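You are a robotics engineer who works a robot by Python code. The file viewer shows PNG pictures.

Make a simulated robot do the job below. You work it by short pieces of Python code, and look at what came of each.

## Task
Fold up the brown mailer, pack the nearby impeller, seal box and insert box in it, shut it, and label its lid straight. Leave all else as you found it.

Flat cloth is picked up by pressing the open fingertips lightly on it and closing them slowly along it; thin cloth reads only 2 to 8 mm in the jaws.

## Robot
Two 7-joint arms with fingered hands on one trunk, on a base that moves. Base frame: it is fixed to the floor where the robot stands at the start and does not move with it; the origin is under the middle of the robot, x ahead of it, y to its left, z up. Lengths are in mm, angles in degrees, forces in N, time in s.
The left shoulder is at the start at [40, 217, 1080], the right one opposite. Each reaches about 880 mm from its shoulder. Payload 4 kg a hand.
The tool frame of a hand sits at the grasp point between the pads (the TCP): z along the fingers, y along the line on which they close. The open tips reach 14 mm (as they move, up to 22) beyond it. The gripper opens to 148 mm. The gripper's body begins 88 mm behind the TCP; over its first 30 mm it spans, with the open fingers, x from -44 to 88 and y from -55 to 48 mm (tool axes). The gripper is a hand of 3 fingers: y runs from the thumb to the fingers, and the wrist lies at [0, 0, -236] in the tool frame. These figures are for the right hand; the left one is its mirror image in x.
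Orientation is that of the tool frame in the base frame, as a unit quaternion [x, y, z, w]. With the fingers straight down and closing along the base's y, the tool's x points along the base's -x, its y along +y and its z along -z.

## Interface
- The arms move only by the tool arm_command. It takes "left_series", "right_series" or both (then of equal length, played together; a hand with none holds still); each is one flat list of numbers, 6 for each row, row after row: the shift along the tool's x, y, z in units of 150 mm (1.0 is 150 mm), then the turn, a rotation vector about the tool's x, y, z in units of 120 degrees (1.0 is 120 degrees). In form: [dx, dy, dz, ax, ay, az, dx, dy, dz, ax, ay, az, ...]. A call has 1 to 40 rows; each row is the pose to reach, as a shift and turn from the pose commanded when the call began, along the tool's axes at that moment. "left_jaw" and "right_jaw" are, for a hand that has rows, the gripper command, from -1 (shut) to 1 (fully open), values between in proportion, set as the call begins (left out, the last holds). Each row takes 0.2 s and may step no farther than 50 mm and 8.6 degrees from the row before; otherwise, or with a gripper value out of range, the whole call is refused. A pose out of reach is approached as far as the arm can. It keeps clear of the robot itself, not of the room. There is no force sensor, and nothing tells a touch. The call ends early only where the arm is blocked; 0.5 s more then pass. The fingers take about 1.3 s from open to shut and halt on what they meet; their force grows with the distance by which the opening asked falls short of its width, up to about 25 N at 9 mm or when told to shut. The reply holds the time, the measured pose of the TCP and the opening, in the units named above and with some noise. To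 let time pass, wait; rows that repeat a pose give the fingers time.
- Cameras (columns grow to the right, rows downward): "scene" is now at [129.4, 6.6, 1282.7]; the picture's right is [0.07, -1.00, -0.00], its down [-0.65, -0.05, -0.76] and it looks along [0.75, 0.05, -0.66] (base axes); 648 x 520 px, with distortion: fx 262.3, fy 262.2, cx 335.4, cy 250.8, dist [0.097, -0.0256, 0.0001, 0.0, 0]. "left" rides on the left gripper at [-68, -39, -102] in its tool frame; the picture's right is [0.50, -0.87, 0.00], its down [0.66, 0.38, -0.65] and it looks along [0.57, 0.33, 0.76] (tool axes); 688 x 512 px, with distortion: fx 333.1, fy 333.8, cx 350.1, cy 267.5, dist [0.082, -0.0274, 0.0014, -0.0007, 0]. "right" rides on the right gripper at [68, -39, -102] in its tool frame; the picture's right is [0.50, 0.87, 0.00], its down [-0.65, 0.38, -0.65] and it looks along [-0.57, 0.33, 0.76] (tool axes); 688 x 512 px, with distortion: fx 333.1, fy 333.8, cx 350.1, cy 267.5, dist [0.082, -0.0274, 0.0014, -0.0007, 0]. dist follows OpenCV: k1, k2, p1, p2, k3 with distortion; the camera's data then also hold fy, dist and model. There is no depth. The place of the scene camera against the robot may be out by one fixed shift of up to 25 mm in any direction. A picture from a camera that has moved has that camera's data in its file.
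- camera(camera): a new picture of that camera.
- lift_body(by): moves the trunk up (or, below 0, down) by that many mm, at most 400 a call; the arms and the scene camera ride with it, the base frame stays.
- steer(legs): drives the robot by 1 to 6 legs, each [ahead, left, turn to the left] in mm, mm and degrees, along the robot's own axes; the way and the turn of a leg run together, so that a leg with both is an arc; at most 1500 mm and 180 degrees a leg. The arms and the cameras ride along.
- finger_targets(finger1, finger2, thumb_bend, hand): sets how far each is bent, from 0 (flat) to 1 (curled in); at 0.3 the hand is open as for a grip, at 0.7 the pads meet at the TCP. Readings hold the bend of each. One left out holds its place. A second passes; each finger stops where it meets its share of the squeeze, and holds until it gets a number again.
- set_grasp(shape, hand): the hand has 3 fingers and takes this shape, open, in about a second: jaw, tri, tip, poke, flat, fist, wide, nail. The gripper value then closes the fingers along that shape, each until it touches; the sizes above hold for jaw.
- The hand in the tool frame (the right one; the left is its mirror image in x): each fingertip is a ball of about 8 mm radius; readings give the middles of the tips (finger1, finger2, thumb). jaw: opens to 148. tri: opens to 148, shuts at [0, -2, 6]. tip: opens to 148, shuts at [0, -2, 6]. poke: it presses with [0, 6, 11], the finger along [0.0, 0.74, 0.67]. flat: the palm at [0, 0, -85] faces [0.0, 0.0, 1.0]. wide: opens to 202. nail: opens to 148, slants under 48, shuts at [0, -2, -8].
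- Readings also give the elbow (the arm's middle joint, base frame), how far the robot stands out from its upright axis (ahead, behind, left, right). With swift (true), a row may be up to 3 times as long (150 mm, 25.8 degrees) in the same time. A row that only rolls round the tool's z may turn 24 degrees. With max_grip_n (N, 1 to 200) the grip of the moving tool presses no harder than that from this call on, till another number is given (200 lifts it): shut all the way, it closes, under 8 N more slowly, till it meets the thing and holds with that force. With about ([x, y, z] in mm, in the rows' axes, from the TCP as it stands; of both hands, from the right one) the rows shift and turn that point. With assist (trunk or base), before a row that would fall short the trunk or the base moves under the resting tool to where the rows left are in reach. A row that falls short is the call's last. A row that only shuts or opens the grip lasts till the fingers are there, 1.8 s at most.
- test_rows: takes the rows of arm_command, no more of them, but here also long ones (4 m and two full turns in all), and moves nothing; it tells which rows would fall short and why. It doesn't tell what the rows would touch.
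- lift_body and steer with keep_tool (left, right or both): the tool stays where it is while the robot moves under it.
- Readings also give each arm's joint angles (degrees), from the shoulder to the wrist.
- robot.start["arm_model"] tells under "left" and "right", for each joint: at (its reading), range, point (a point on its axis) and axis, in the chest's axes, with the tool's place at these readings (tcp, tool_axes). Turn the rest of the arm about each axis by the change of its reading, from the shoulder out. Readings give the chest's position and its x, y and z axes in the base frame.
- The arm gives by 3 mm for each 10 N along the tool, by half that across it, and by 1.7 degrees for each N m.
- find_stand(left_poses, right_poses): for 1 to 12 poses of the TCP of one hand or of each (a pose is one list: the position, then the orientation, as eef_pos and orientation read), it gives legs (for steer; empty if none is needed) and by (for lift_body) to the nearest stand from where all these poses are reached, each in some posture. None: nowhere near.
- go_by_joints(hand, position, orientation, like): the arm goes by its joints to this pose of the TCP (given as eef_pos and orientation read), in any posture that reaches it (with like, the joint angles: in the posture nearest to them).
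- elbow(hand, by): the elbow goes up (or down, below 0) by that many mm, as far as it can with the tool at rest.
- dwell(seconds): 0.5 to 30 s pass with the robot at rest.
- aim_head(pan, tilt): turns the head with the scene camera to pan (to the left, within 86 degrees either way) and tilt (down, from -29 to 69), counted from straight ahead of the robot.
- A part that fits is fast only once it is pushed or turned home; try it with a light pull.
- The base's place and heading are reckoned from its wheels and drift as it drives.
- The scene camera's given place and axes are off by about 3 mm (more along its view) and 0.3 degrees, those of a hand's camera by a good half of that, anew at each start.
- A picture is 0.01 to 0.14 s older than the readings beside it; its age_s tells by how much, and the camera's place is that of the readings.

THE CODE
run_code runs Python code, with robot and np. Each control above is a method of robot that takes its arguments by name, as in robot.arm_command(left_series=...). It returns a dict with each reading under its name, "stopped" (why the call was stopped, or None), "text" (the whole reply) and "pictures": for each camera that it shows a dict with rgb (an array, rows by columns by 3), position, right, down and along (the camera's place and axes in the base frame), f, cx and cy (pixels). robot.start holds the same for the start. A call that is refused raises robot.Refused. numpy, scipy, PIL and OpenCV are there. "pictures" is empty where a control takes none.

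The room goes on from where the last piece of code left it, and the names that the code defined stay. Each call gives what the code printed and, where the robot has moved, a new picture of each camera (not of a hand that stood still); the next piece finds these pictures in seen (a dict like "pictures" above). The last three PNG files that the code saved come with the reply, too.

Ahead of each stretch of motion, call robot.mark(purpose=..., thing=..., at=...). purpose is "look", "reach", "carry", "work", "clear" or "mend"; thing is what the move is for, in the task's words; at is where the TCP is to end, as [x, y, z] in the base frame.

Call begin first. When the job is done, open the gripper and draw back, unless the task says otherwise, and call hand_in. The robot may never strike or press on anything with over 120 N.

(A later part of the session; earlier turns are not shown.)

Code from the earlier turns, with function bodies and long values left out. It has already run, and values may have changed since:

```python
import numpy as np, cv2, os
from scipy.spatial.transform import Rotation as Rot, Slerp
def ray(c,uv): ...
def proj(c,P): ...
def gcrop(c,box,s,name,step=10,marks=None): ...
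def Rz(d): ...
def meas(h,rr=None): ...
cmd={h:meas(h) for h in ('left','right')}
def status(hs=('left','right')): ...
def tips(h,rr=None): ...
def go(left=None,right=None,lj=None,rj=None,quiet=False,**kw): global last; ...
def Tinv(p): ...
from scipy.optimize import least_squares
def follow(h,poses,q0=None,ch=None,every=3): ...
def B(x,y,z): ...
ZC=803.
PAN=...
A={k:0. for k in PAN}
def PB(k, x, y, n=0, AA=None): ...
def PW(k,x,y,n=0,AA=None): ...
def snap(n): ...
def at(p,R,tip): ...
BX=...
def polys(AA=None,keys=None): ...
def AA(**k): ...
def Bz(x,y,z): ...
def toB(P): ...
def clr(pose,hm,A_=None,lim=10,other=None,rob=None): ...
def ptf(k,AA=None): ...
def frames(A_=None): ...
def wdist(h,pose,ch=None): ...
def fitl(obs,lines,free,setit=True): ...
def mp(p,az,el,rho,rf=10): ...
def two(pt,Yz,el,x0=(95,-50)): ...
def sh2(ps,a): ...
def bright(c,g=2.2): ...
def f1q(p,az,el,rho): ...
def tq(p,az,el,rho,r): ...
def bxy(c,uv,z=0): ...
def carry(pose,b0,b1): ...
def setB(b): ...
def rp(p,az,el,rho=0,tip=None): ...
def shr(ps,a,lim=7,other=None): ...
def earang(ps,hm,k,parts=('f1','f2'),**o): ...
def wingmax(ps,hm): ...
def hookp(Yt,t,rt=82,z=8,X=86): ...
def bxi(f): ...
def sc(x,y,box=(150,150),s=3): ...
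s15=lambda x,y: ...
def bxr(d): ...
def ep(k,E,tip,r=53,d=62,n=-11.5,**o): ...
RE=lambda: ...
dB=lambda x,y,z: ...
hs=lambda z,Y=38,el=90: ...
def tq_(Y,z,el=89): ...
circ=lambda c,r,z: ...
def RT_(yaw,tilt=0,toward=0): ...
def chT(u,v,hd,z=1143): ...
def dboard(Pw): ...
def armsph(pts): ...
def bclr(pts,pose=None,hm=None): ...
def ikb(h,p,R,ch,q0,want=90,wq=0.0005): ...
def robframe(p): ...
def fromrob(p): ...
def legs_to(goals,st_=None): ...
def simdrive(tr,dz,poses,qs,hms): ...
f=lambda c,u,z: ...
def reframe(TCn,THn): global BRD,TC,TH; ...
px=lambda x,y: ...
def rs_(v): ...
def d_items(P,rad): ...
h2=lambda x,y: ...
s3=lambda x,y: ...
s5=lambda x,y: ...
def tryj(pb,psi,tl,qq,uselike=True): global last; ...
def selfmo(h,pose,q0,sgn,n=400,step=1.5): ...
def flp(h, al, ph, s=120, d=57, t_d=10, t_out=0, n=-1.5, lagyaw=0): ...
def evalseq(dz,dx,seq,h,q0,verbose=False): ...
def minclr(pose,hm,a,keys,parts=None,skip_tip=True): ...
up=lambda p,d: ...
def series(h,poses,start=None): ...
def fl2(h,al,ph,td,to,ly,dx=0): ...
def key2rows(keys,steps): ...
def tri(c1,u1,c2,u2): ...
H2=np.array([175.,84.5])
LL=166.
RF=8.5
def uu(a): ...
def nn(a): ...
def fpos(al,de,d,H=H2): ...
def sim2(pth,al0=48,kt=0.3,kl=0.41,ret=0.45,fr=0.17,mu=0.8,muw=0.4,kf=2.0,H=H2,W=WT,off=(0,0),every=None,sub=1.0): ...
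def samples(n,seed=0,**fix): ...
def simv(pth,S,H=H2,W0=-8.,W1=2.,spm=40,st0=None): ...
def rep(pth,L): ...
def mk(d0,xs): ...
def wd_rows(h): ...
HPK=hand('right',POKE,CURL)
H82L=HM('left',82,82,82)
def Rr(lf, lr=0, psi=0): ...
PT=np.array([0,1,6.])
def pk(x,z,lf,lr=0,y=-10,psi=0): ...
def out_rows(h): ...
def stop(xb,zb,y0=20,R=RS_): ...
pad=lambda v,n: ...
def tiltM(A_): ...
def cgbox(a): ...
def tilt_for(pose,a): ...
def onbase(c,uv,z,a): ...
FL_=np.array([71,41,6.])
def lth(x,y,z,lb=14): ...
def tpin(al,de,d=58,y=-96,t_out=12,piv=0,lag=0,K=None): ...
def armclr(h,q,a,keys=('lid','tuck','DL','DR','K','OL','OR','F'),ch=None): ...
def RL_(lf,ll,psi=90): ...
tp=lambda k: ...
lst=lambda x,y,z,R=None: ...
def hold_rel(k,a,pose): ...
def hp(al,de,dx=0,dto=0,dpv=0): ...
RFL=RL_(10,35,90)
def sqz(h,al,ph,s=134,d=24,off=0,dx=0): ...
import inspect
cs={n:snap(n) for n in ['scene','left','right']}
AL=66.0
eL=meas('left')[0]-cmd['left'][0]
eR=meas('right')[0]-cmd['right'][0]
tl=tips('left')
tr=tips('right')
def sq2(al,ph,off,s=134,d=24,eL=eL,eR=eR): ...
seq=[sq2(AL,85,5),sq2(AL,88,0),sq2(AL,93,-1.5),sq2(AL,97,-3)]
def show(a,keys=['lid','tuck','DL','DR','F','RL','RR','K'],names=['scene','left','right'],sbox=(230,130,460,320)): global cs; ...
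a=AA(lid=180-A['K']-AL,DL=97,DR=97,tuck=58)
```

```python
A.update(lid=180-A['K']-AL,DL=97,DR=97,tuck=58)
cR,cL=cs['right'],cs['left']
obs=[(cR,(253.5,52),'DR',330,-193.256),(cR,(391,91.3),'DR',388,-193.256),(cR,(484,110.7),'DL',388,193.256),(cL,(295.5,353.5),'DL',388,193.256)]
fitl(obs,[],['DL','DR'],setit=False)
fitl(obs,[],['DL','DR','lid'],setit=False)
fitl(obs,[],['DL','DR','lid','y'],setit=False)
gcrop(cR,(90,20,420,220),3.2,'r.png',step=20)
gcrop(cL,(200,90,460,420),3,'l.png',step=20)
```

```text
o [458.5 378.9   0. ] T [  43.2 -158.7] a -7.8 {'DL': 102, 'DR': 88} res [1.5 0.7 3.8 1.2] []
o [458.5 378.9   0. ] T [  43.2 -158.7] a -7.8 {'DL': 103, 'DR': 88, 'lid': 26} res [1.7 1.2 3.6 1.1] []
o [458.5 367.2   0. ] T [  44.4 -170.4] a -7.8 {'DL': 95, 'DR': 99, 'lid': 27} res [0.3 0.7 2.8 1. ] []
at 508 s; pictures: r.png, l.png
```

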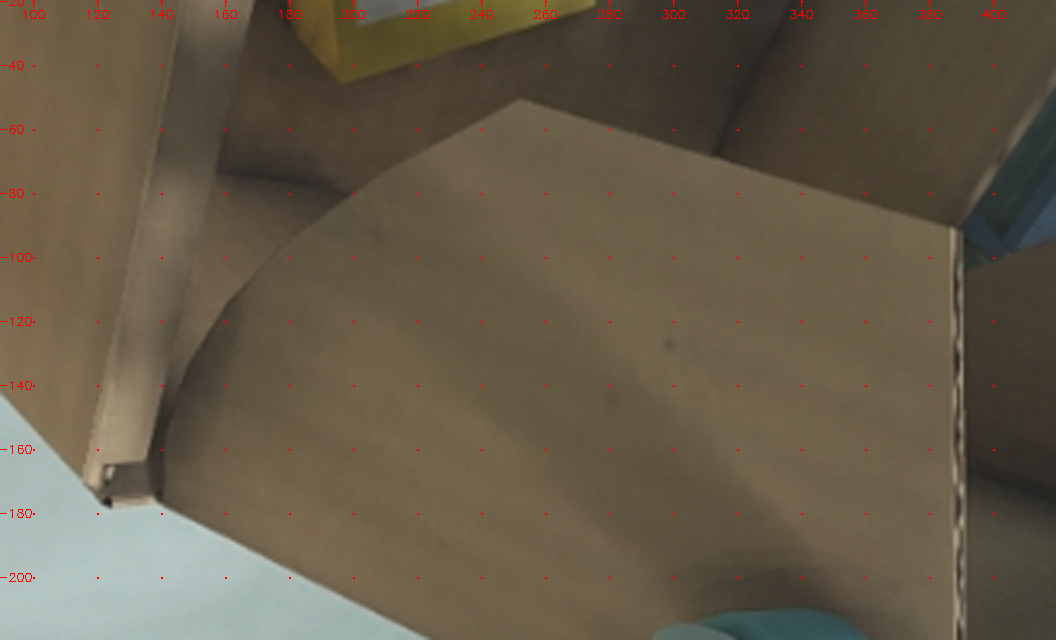

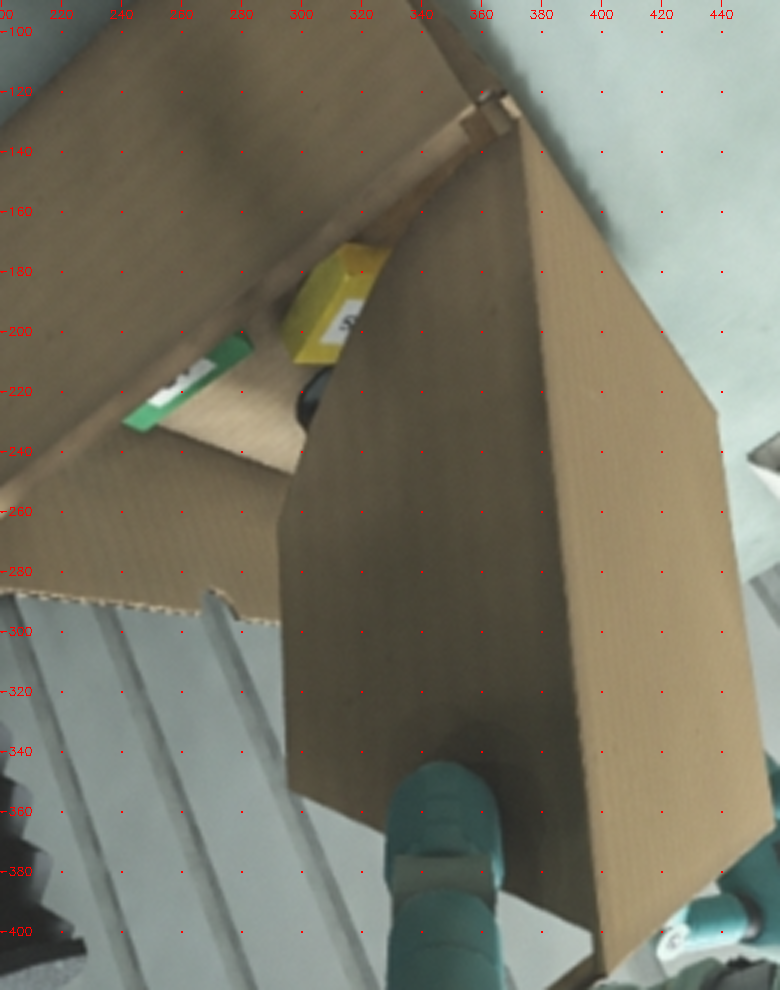

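```python
eR=np.array([-1.4,0,-1.1]); eL=np.array([-1.8,0,-1.5])
def sq3(al,oL=-3,oR=-7,ph=97):
    return sq2(al,ph,oL,eL=eL,eR=eR)[0],sq2(al,ph,oR,eL=eL,eR=eR)[1]
seq=[sq3(66),sq3(65),sq3(62.5),sq3(59.5),sq3(57)]
robot.mark(purpose='work',thing='mailer lid',at=[float(x) for x in seq[-1][0][0]])
go(left=[s[0] for s in seq],right=[s[1] for s in seq])
print('left tips box',np.round([toB(t) for t in tips('left')],1)); print('right tips box',np.round([toB(t) for t in tips('right')],1))
a=AA(lid=180-A['K']-57,DL=100,DR=97,tuck=58); show(a)
```

```text
left pos [611.  543.7 957.8] err [-0.8  0.5 -1.7] rot err 0.5 w 148.2 q [ 88.3  45.8 -71.2  87.2 -98.4  92.4   9.2] elb [ 389.7  859.6 1064.9]
    tips [[586.8, 601.6, 905.6], [555.4, 488.6, 987.5], [690.9, 528.3, 967.9]] bend [0.3, 0.28, 0.3]
right pos [521.2 244.2 990.3] err [-1.3 -1.1  0.6] rot err 0.4 w 0.0 q [ 108.3   54.1 -107.4   97.1  -45.9   59.1   93.6] elb [ 231.7  -81.2 1134.9]
    tips [[499.3, 224.5, 1014.0], [531.4, 220.6, 1017.8], [522.3, 248.6, 989.0]] bend [0.78, 0.78, 0.91]
clock 509.2 stopped None chest [27.0, 440.6, 1064.9]
left tips box [[ 96.8 238.  102.6]
 [ 81.1 121.8 184.5]
 [210.  179.6 164.9]]
right tips box [[  61.4 -147.5  211. ]
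 [  93.7 -146.9  214.8]
 [  81.  -120.5  186. ]]
at 509 s; pictures: scene, right, left, scene.png, left.png, right.png
```

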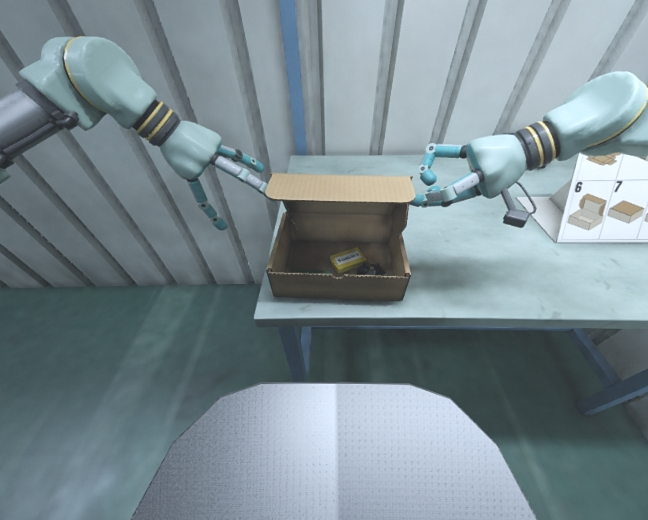

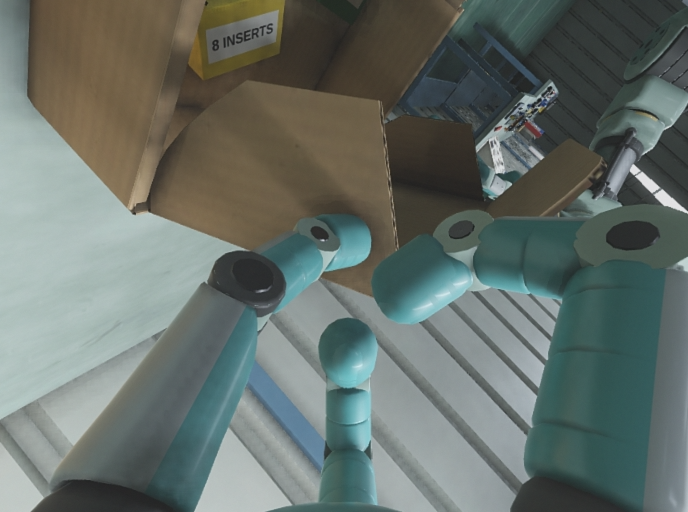

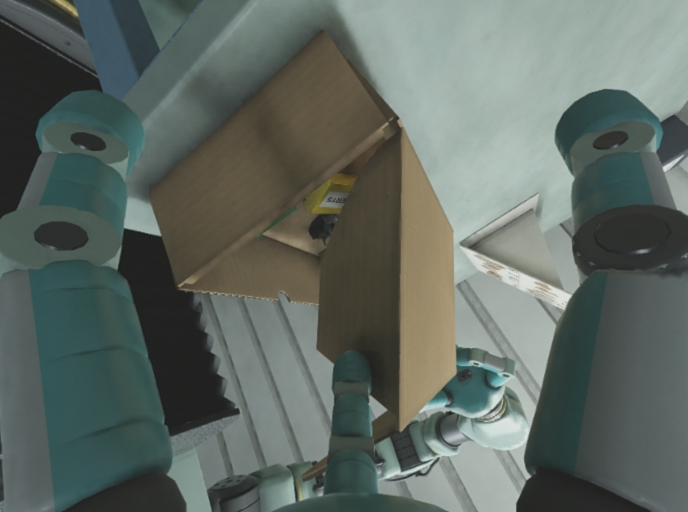

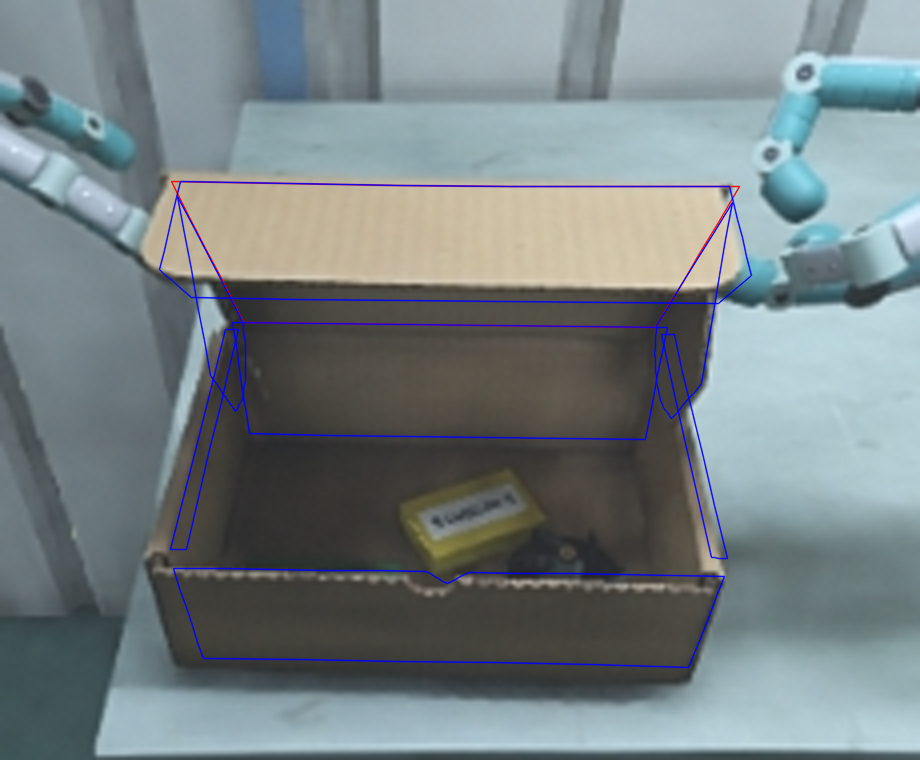

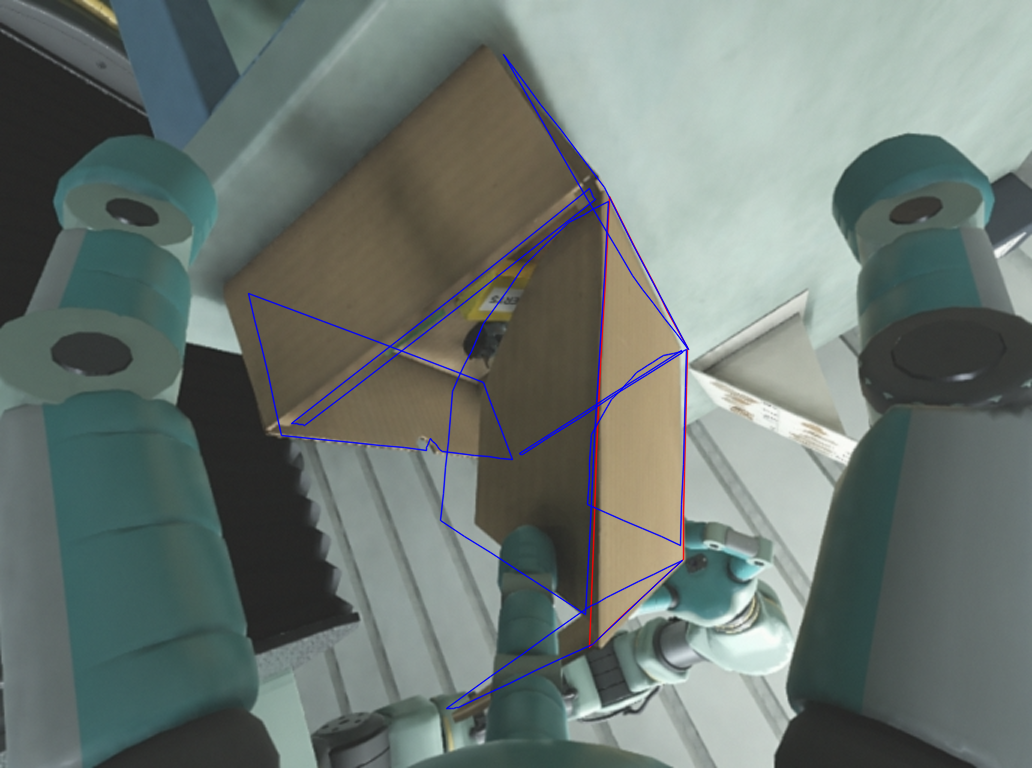

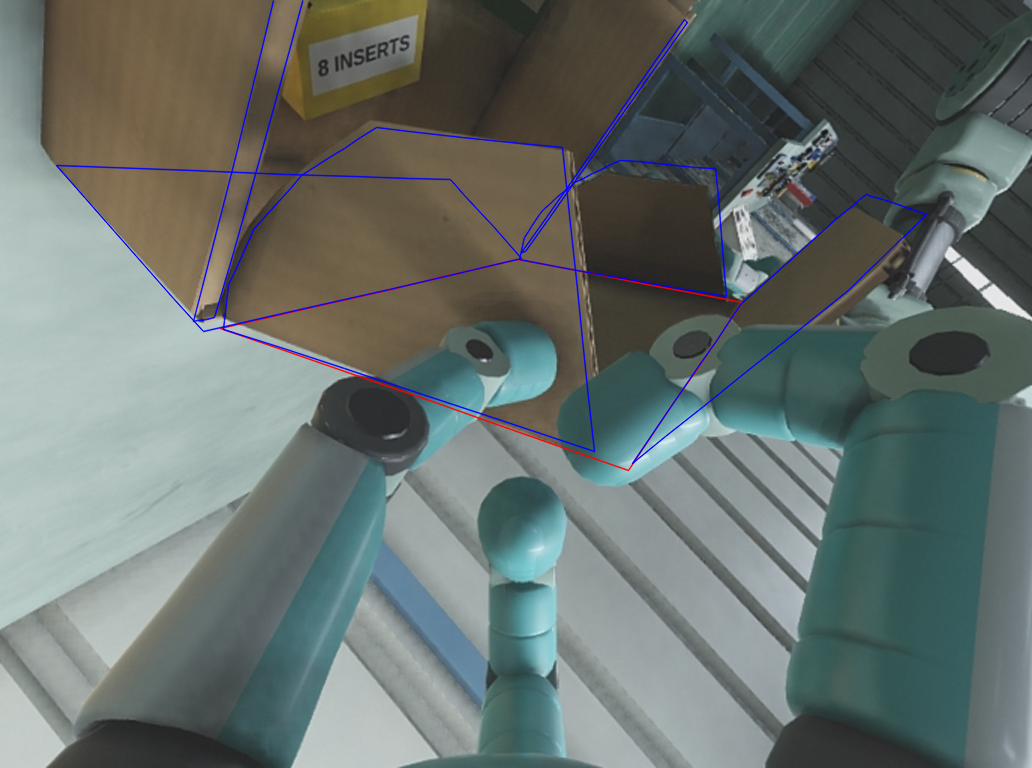

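```python
cR,cL,cS=cs['right'],cs['left'],cs['scene']
gcrop(cR,(10,0,420,260),2.6,'r.png',step=20)
gcrop(cL,(130,10,480,450),2.4,'l.png',step=20)
gcrop(cS,(250,160,440,310),5,'s.png',step=10)
```

```text
at 509 s; pictures: r.png, l.png, s.png
```

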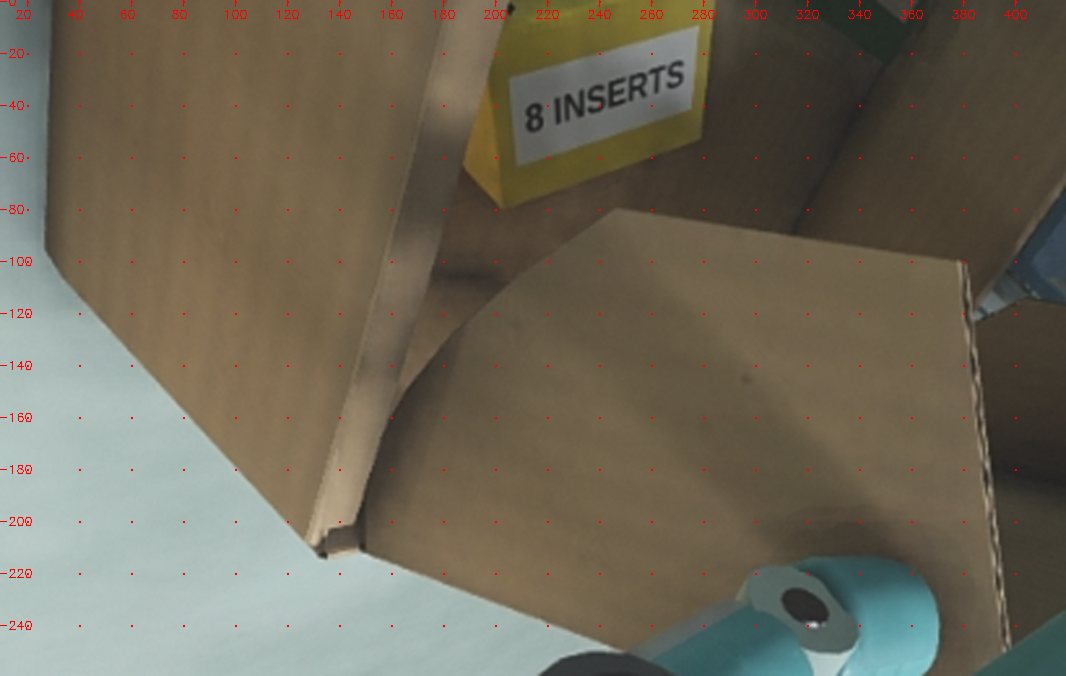

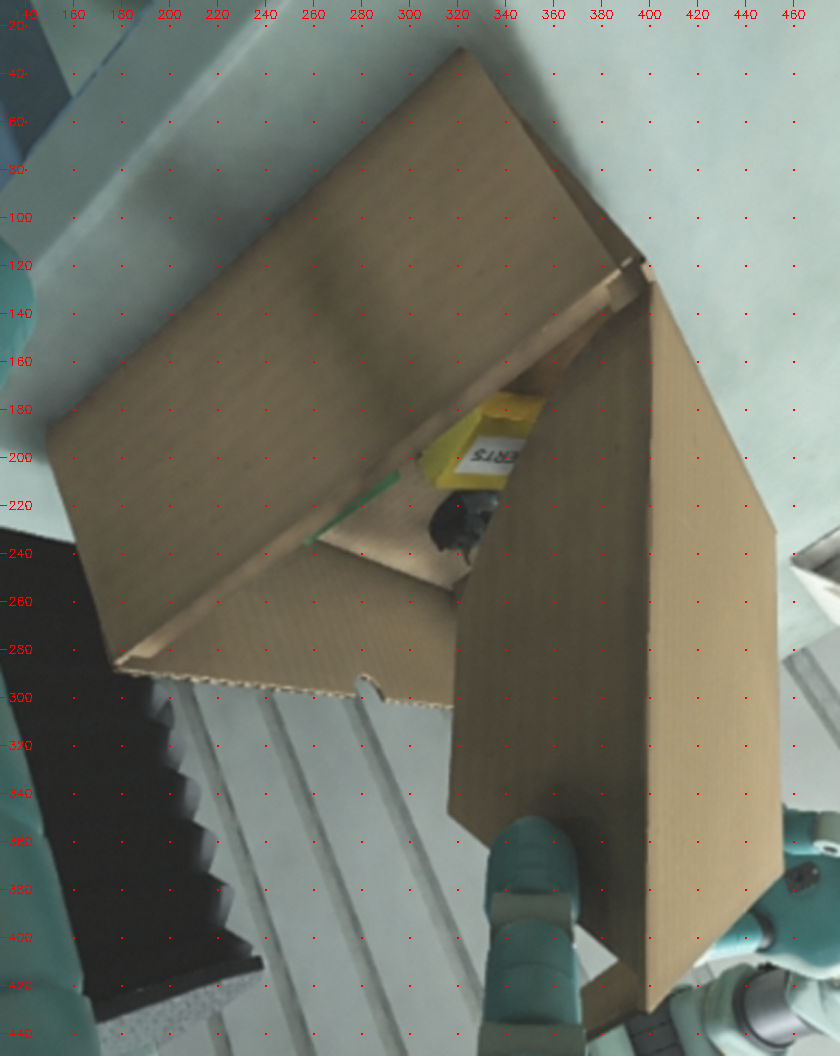

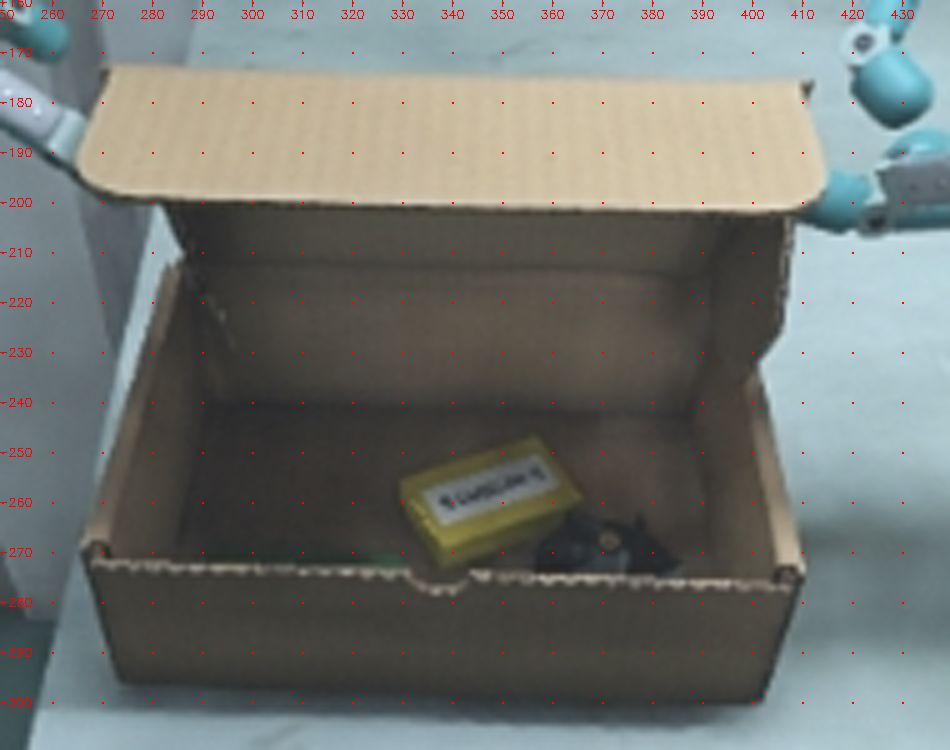

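```python
def fit6(obs,freeA,a0=None,rig=(0,1,2,3,4,5),pr=True):
    a0=dict(a0 or A)
    def pt(v,k,x,y,n):
        r=np.zeros(6); r[list(rig)]=v[:len(rig)]
        a=dict(a0); 
        for kk,d in zip(freeA,v[len(rig):]): a[kk]=a0[kk]+d
        p=PB(k,x,y,n,a)-[86,0,ZC]
        p=Rot.from_rotvec(np.radians(r[3:6])).as_matrix()@p+r[:3]+[86,0,ZC]
        return B(*p),a,r
    def res(v):
        o=[]
        for c,uv,k,x,y,n in obs:
            oo,d=ray(c,uv); P=pt(v,k,x,y,n)[0]-oo; o+=list(P-d*(P@d))
        return np.r_[o,np.array(v)*0.003]
    s=least_squares(res,np.zeros(len(rig)+len(freeA)),x_scale=5); _,a,r=pt(s.x,'base',0,0,0)
    if pr: print('shift/rot',np.round(r,1),{k:round(a[k],1) for k in freeA},'al %.1f'%(180-a['K']-a['lid']),'res',np.round(np.linalg.norm(res(s.x)[:3*len(obs)].reshape(-1,3),axis=1),1))
    return r,a
A.update(lid=180-A['K']-57,DL=110,DR=95)
obs=[(cL,(148,189),'OL',0,128.18,-1.5),(cL,(322,29),'OL',171.5,128.18,-1.5),(cL,(177,285),'OL',-1,211,-1.5),(cL,(393,117),'OL',172.5,211,-1.5),
(cL,(401,126),'lid',256,118.32,-1.5),(cL,(400,430),'lid',422,118.32,-1.5),(cL,(456,372),'lid',422,-118.32,-1.5),(cL,(453,230),'lid',256,-118.32,-1.5),
(cL,(316,347),'DL',388,193.256,0),(cL,(319,265),'DL',330,193.256,0),(cL,(282,290),'F',-73.1,0,0),
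(cR,(27,96),'OR',171.5,-128.18,-1.5),(cR,(131,213),'OR',172.5,-211,-1.5),(cR,(149,211),'lid',256,-118.32,-1.5),(cR,(246,80),'DR',330,-193.256,0),(cR,(380,100.5),'DR',388,-193.256,0),(cR,(472,124),'DL',388,193.256,0)]
r,a=fit6(obs,['lid','DL','DR'])
r,a=fit6(obs,['lid','DL','DR','K'])
r,a=fit6(obs,['lid','DL','DR'],rig=(0,1,5))
```

```text
shift/rot [-3.6  4.2 -2.3  0.1  0.5 -0.5] {'lid': np.float64(33.2), 'DL': np.float64(115.7), 'DR': np.float64(90.8)} al 58.8 res [1.8 2.3 2.7 2.4 0.5 0.8 1.8 1.3 0.8 0.6 2.  1.5 3.  0.5 1.6 1.7 0.9]
shift/rot [-3.7  4.1 -2.3  0.1  0.5 -0.5] {'lid': np.float64(33.5), 'DL': np.float64(115.7), 'DR': np.float64(91.0), 'K': np.float64(87.8)} al 58.8 res [1.8 2.2 2.6 2.4 0.6 0.8 1.8 1.4 0.7 0.6 2.1 1.5 3.1 0.5 1.5 1.7 0.9]
shift/rot [-2.6  4.8  0.   0.   0.  -0.7] {'lid': np.float64(33.6), 'DL': np.float64(115.8), 'DR': np.float64(88.3)} al 58.4 res [1.9 3.9 2.3 0.4 2.5 3.2 3.6 4.  2.2 1.7 2.9 4.1 1.3 3.2 1.  1.6 1.5]
at 509 s; pictures: none, as the robot has not moved
```

```python
def applyr(r):
    c=B(86+r[0],r[1],0); BX['a']=BX['a']+r[5]; BX['o']=c-Rz(BX['a'])@np.array([86.,0,0]); BX['o'][2]=0
r,a=fit6(obs,['lid','DL','DR'],pr=False); applyr(r); A.update(a); AL=180-A['K']-A['lid']; print(BX,AL)
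def arc(h,dal,dy=0,start=None,hz=-1.2):
    p,R=start or cmd[h]; tip=FL_ if h=='left' else PT
    Hh=toB(PW('lid',256,0,0,A))+[0,0,hz]; q=toB(p+R@tip)-Hh
    t=np.radians(dal); c,s=np.cos(t),np.sin(t)     # lowering by dal
    q=np.array([q[0]*c-q[2]*s,q[1]+dy,q[0]*s+q[2]*c])
    return at(Bz(*(q+Hh)),R,tip)
print(toB(arc('left',10)[0]+RFL@FL_),toB(cmd['left'][0]+RFL@FL_))
Ls=[arc('left',d) for d in (0,1.5,4,7,9.5)]; Rs=[arc('right',d,2) for d in (0,1.5,4,7,9.5)]
robot.mark(purpose='work',thing='mailer lid',at=[float(x) for x in Ls[-1][0]])
go(left=Ls,right=Rs)
print('left tips box',np.round([toB(t) for t in tips('left')],1)); print('right tips box',np.round([toB(t) for t in tips('right')],1))
a=AA(lid=180-A['K']-(AL-9.5),DL=115,DR=95,tuck=55); show(a)
```

```text
{'o': array([455.6, 384.4,   0. ]), 'a': np.float64(-8.360289628426791)} 58.77502794924379
[ 68.5 118.4 167.6] [ 84.7 118.4 184.7]
left pos [594.6 543.9 941.5] err [-1.9 -1.6 -1.8] rot err 0.6 w 147.7 q [ 85.9  47.9 -70.6  92.3 -98.8  89.8  12.6] elb [ 380.5  873.  1054.4]
    tips [[570.1, 601.7, 889.4], [539.8, 489.1, 971.1], [674.6, 528.9, 951.5]] bend [0.3, 0.3, 0.3]
right pos [505.4 249.  974.1] err [-2.1 -0.5  0.3] rot err 0.4 w 0.0 q [ 107.4   55.8 -108.   101.6  -46.5   55.5   95.4] elb [ 222.6  -87.1 1123.6]
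    tips [[483.5, 229.2, 997.9], [515.6, 225.4, 1001.6], [506.7, 254.2, 970.9]] bend [0.78, 0.78, 0.91]
clock 510.7 stopped None chest [27.0, 440.5, 1064.8]
left tips box [[ 81.7 231.7  86.4]
 [ 68.1 115.8 168.1]
 [195.7 174.8 148.5]]
right tips box [[  50.2 -149.4  194.9]
 [  82.5 -148.5  198.6]
 [  69.5 -121.4  167.9]]
at 511 s; pictures: scene, right, left, scene.png, left.png, right.png
```

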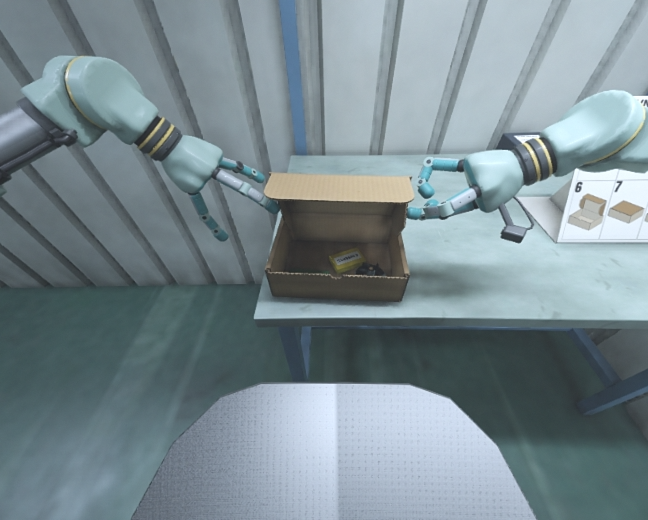

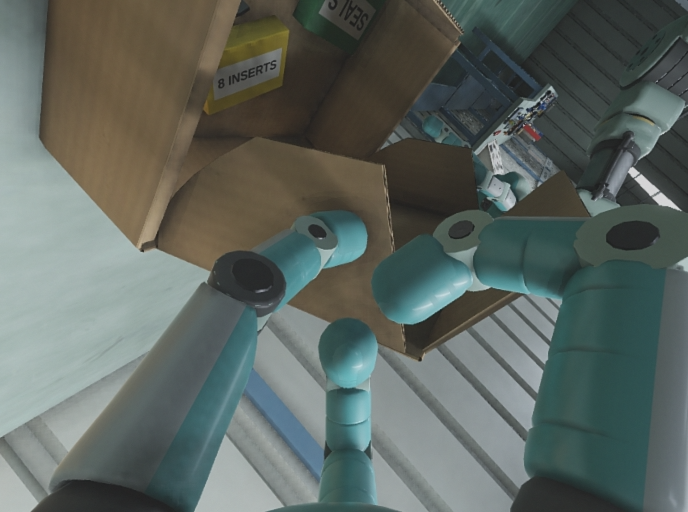

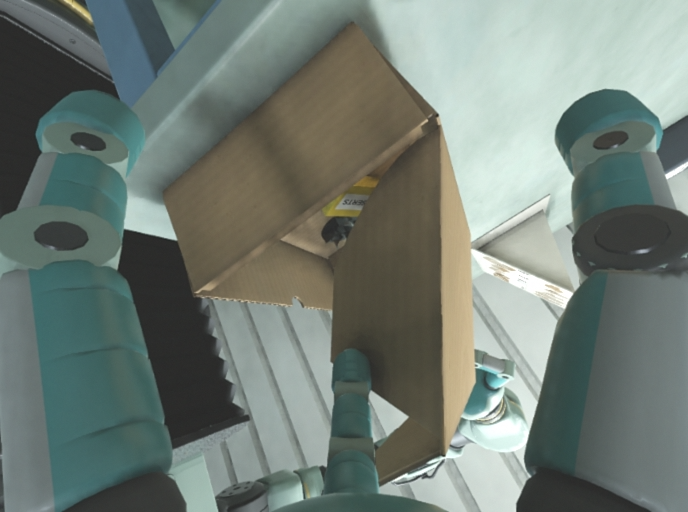

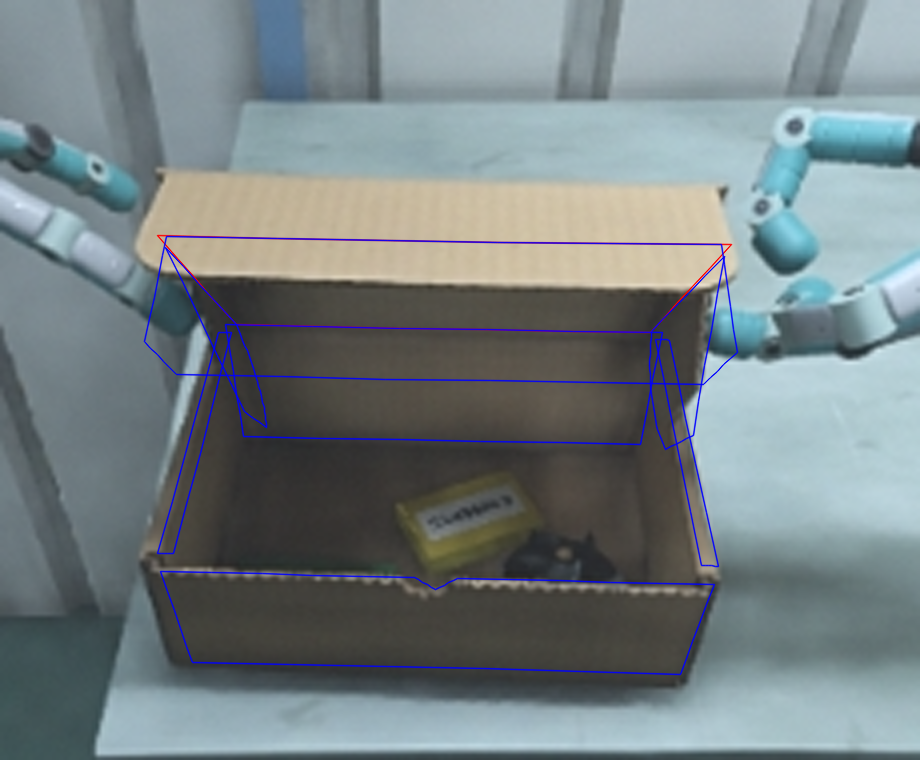

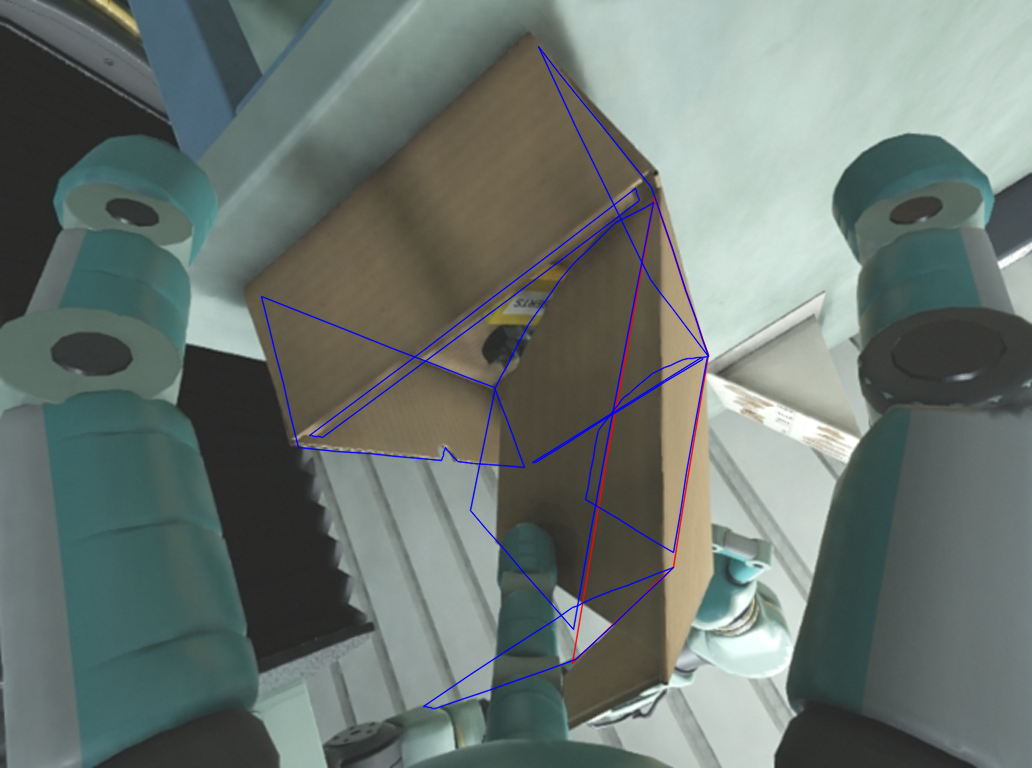

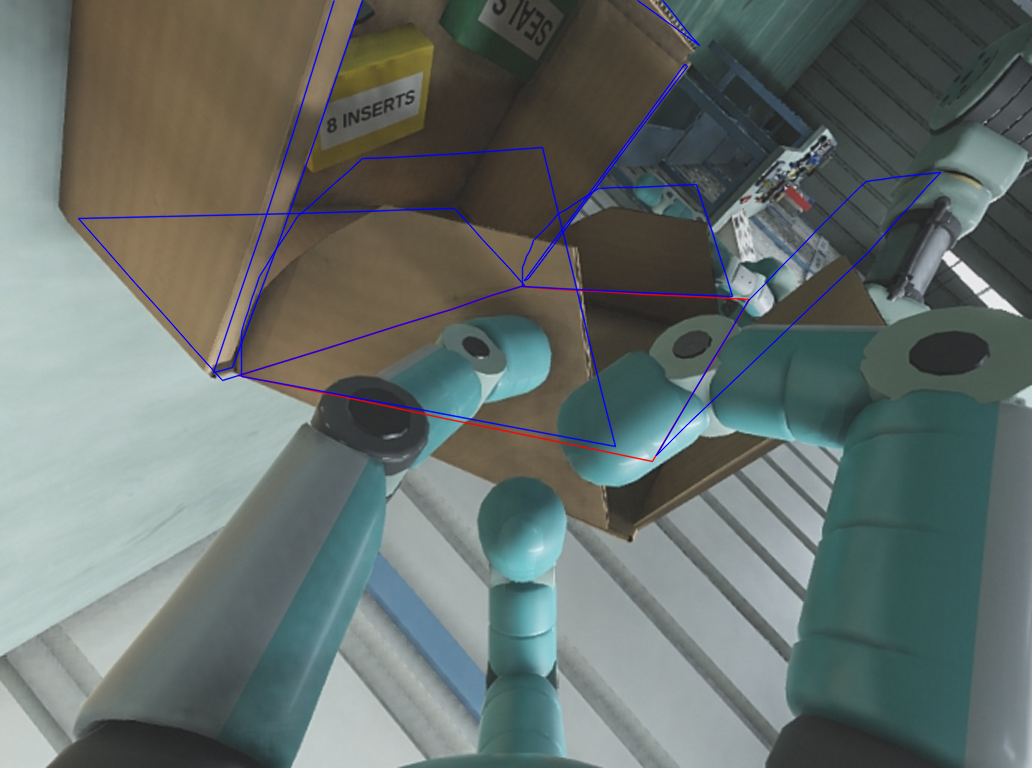

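```python
cR,cL,cS=cs['right'],cs['left'],cs['scene']
gcrop(cR,(20,100,450,380),2.5,'r.png',step=20)
gcrop(cL,(150,10,500,480),2.2,'l.png',step=20)
gcrop(cS,(250,160,440,310),5,'s.png',step=10)
```

```text
at 511 s; pictures: r.png, l.png, s.png
```

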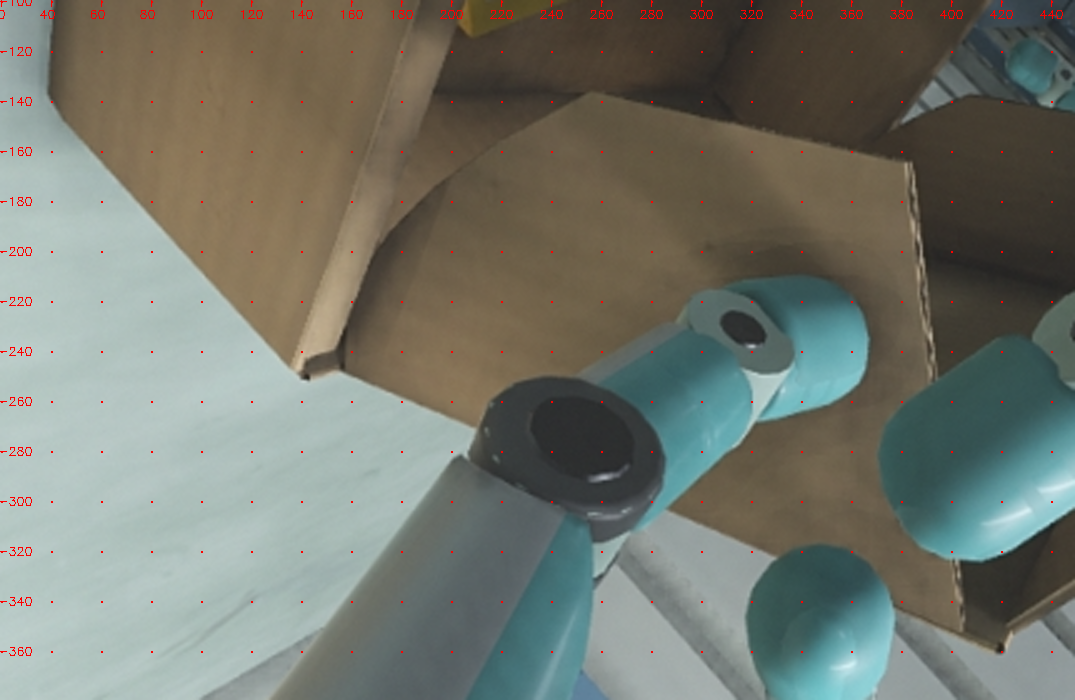

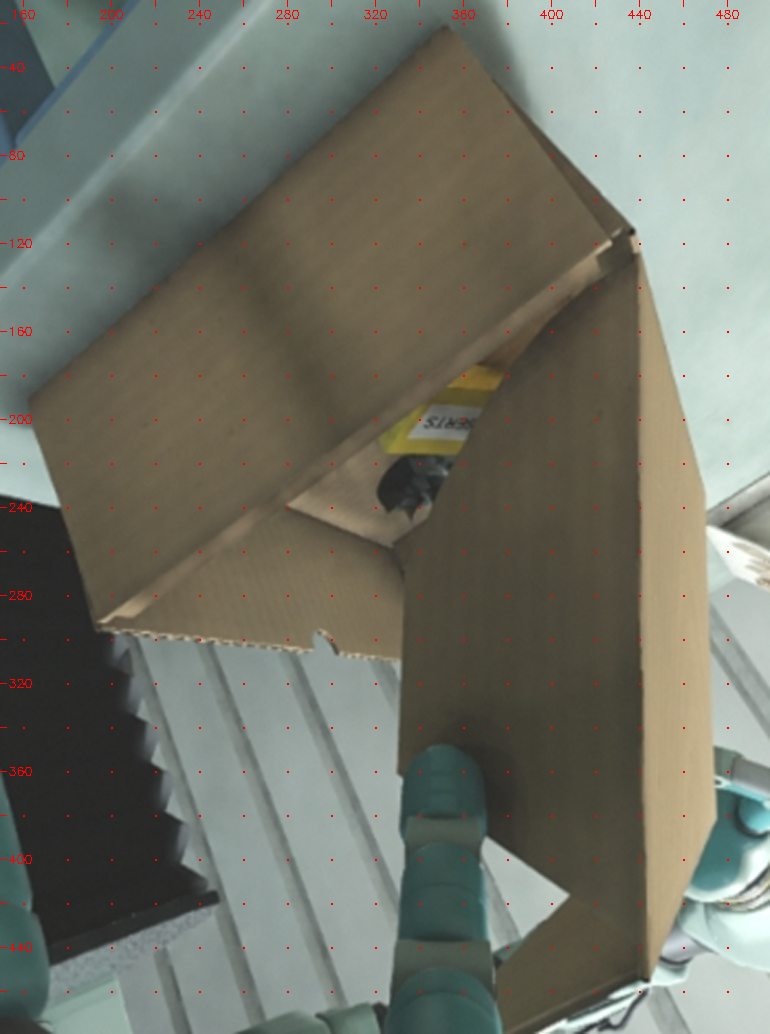

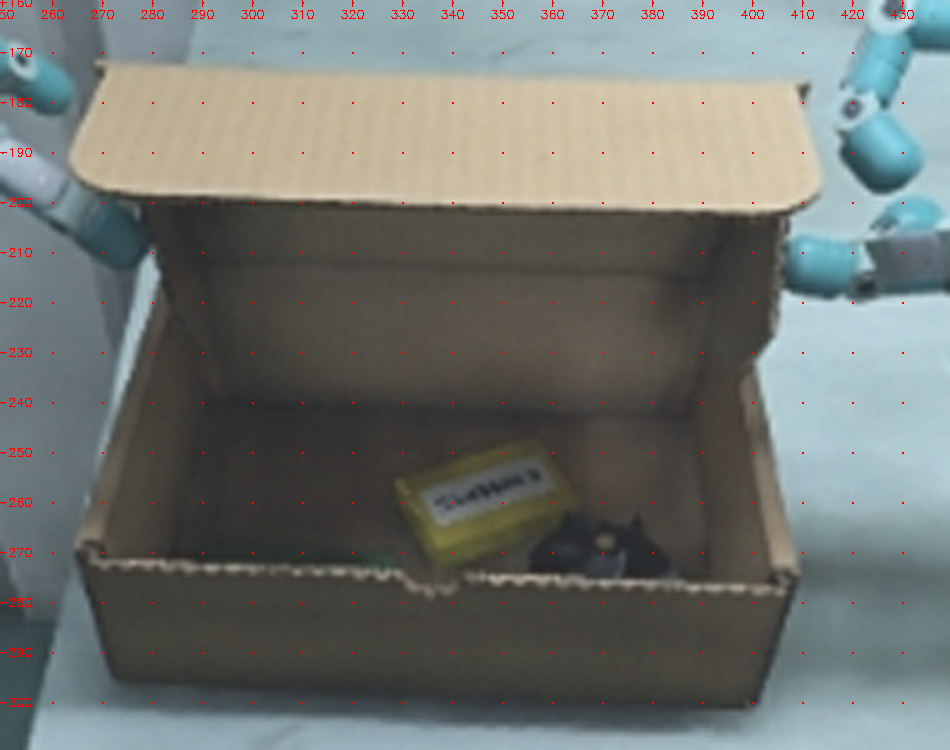

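```python
obs=[(cL,(162,192),'OL',0,128.18,-1.5),(cL,(352,21),'OL',171.5,128.18,-1.5),(cL,(194,294),'OL',-1,211,-1.5),(cL,(432,112),'OL',172.5,211,-1.5),
(cL,(440,126),'lid',256,118.32,-1.5),(cL,(444,455),'lid',422,118.32,-1.5),(cL,(474,383),'lid',422,-118.32,-1.5),(cL,(470,236),'lid',256,-118.32,-1.5),
(cL,(330,361),'DL',388,193.256,0),(cL,(333,268),'DL',330,193.256,0),(cL,(295,296),'F',-73.1,0,0),
(cR,(38.5,137),'OR',171.5,-128.18,-1.5),(cR,(138,248),'OR',172.5,-211,-1.5),(cR,(156,248),'lid',256,-118.32,-1.5),(cR,(256,136.5),'DR',330,-193.256,0),(cR,(383,164),'DR',388,-193.256,0),(cR,(472,148),'DL',388,193.256,0),(cR,(421,359),'lid',422,-118.32,-1.5)]
r,a=fit6(obs,['lid','DL','DR'])
applyr(r); A.update(a); AL=180-A['K']-A['lid']; print(BX,AL,Tinv(BX['o']))
for h,k,i in (('left','DL',1),('right','DR',2)):
    R_,t_=ptf(k,A); q=(toB(tips(h)[i])-[0,0,r[2]]-t_)@R_; print(h,'s %.1f d %.1f n %.1f'%(q[0]-256,abs(q[1])-118.32,q[2]))
    sy=1 if h=='left' else -1
    print([np.round(toB(PW(k,x,sy*y,0)),1).tolist() for x,y in [(258,118.32),(262,136.068),(277,157.76),(300,177.48),(330,193.256),(388,193.256)]])
```

```text
shift/rot [-1.3  2.3 -0.8 -0.   0.9 -1. ] {'lid': np.float64(33.5), 'DL': np.float64(108.3), 'DR': np.float64(88.3)} al 58.5 res [1.5 1.6 3.4 1.7 0.8 0.2 1.3 1.2 0.6 1.2 2.4 1.1 1.1 1.2 1.4 0.9 0.5 1.5]
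{'o': array([454.9, 388.2,   0. ]), 'a': np.float64(-9.34642361390847)} 58.48133823883158 [  38.7 -149.8    0. ]
left s 128.0 d 46.3 n -10.0
[[173.4, 118.3, 86.2], [156.9, 112.7, 80.8], [131.6, 105.9, 82.8], [103.6, 99.7, 92.6], [75.1, 94.8, 110.3], [44.8, 94.8, 159.8]]
right s 125.0 d 42.7 n -4.3
[[173.4, -118.3, 86.2], [156.2, -118.8, 80.3], [129.9, -119.5, 81.7], [101.0, -120.1, 91.0], [71.9, -120.5, 108.4], [41.6, -120.5, 157.8]]
at 511 s; pictures: none, as the robot has not moved
```

```python
pts=[('lid',422,118.32,-1.5,(269.3,172.6)),('lid',422,-118.32,-1.5,(410.7,177)),('OL',-1,211,0,(265.7,268.5)),('OR',-1,-211,0,(409,274.5)),('OL',0,128.18,0,(272,296)),('OR',0,-128.18,0,(401,301.3)),('F',-73.1,0,0,(335.6,278))]
for k,x,y,n,uv in pts: print(k,np.round(proj(cS,[PW(k,x,y,n)])[0],1),uv)
for ph in (85,88,91,94,97,100):
    print(ph,np.round(proj(cS,[PW('DR',388,-193.256,0,AA(DR=ph)),PW('DR',330,-193.256,0,AA(DR=ph)),PW('DR',400,-156.8,0,AA(DR=ph))]),1).tolist())
print('thumb',proj(cS,[tips('right')[2]]),'left f2',proj(cS,[tips('left')[1]]))
gcrop(cS,(380,165,440,250),11,'s.png',step=10,marks=[([tips('right')[2]],(255,0,0)),([tips('right')[1]],(255,0,0)),([tips('right')[0]],(255,0,0))]+polys(AA(DR=88),['DR']))
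gcrop(cS,(255,165,315,250),11,'s2.png',step=10,marks=[([tips('left')[1]],(255,0,0))]+polys(A,['DL']))
gcrop(cR,(120,120,280,270),6,'r.png',step=10,marks=polys(AA(DR=88),['DR','RR']))
```

```text
lid [268.4 172. ] (269.3, 172.6)
lid [411.1 175.3] (410.7, 177)
OL [266.7 268.7] (265.7, 268.5)
OR [407.6 273.8] (409, 274.5)
OL [274.2 294.7] (272, 296)
OR [399.7 299.6] (401, 301.3)
F [336.3 277.4] (335.6, 278)
85 [[410.6, 226.3], [402.9, 235.9], [410.1, 203.6]]
88 [[408.2, 226.4], [400.8, 236.0], [408.9, 203.6]]
91 [[405.9, 226.3], [398.7, 235.9], [407.7, 203.6]]
94 [[403.6, 226.2], [396.7, 235.8], [406.5, 203.5]]
97 [[401.2, 225.9], [394.6, 235.5], [405.2, 203.4]]
100 [[398.9, 225.5], [392.6, 235.2], [404.0, 203.2]]
thumb [[408.5 210.6]] left f2 [[274.9 208.7]]
at 511 s; pictures: s.png, s2.png, r.png
```

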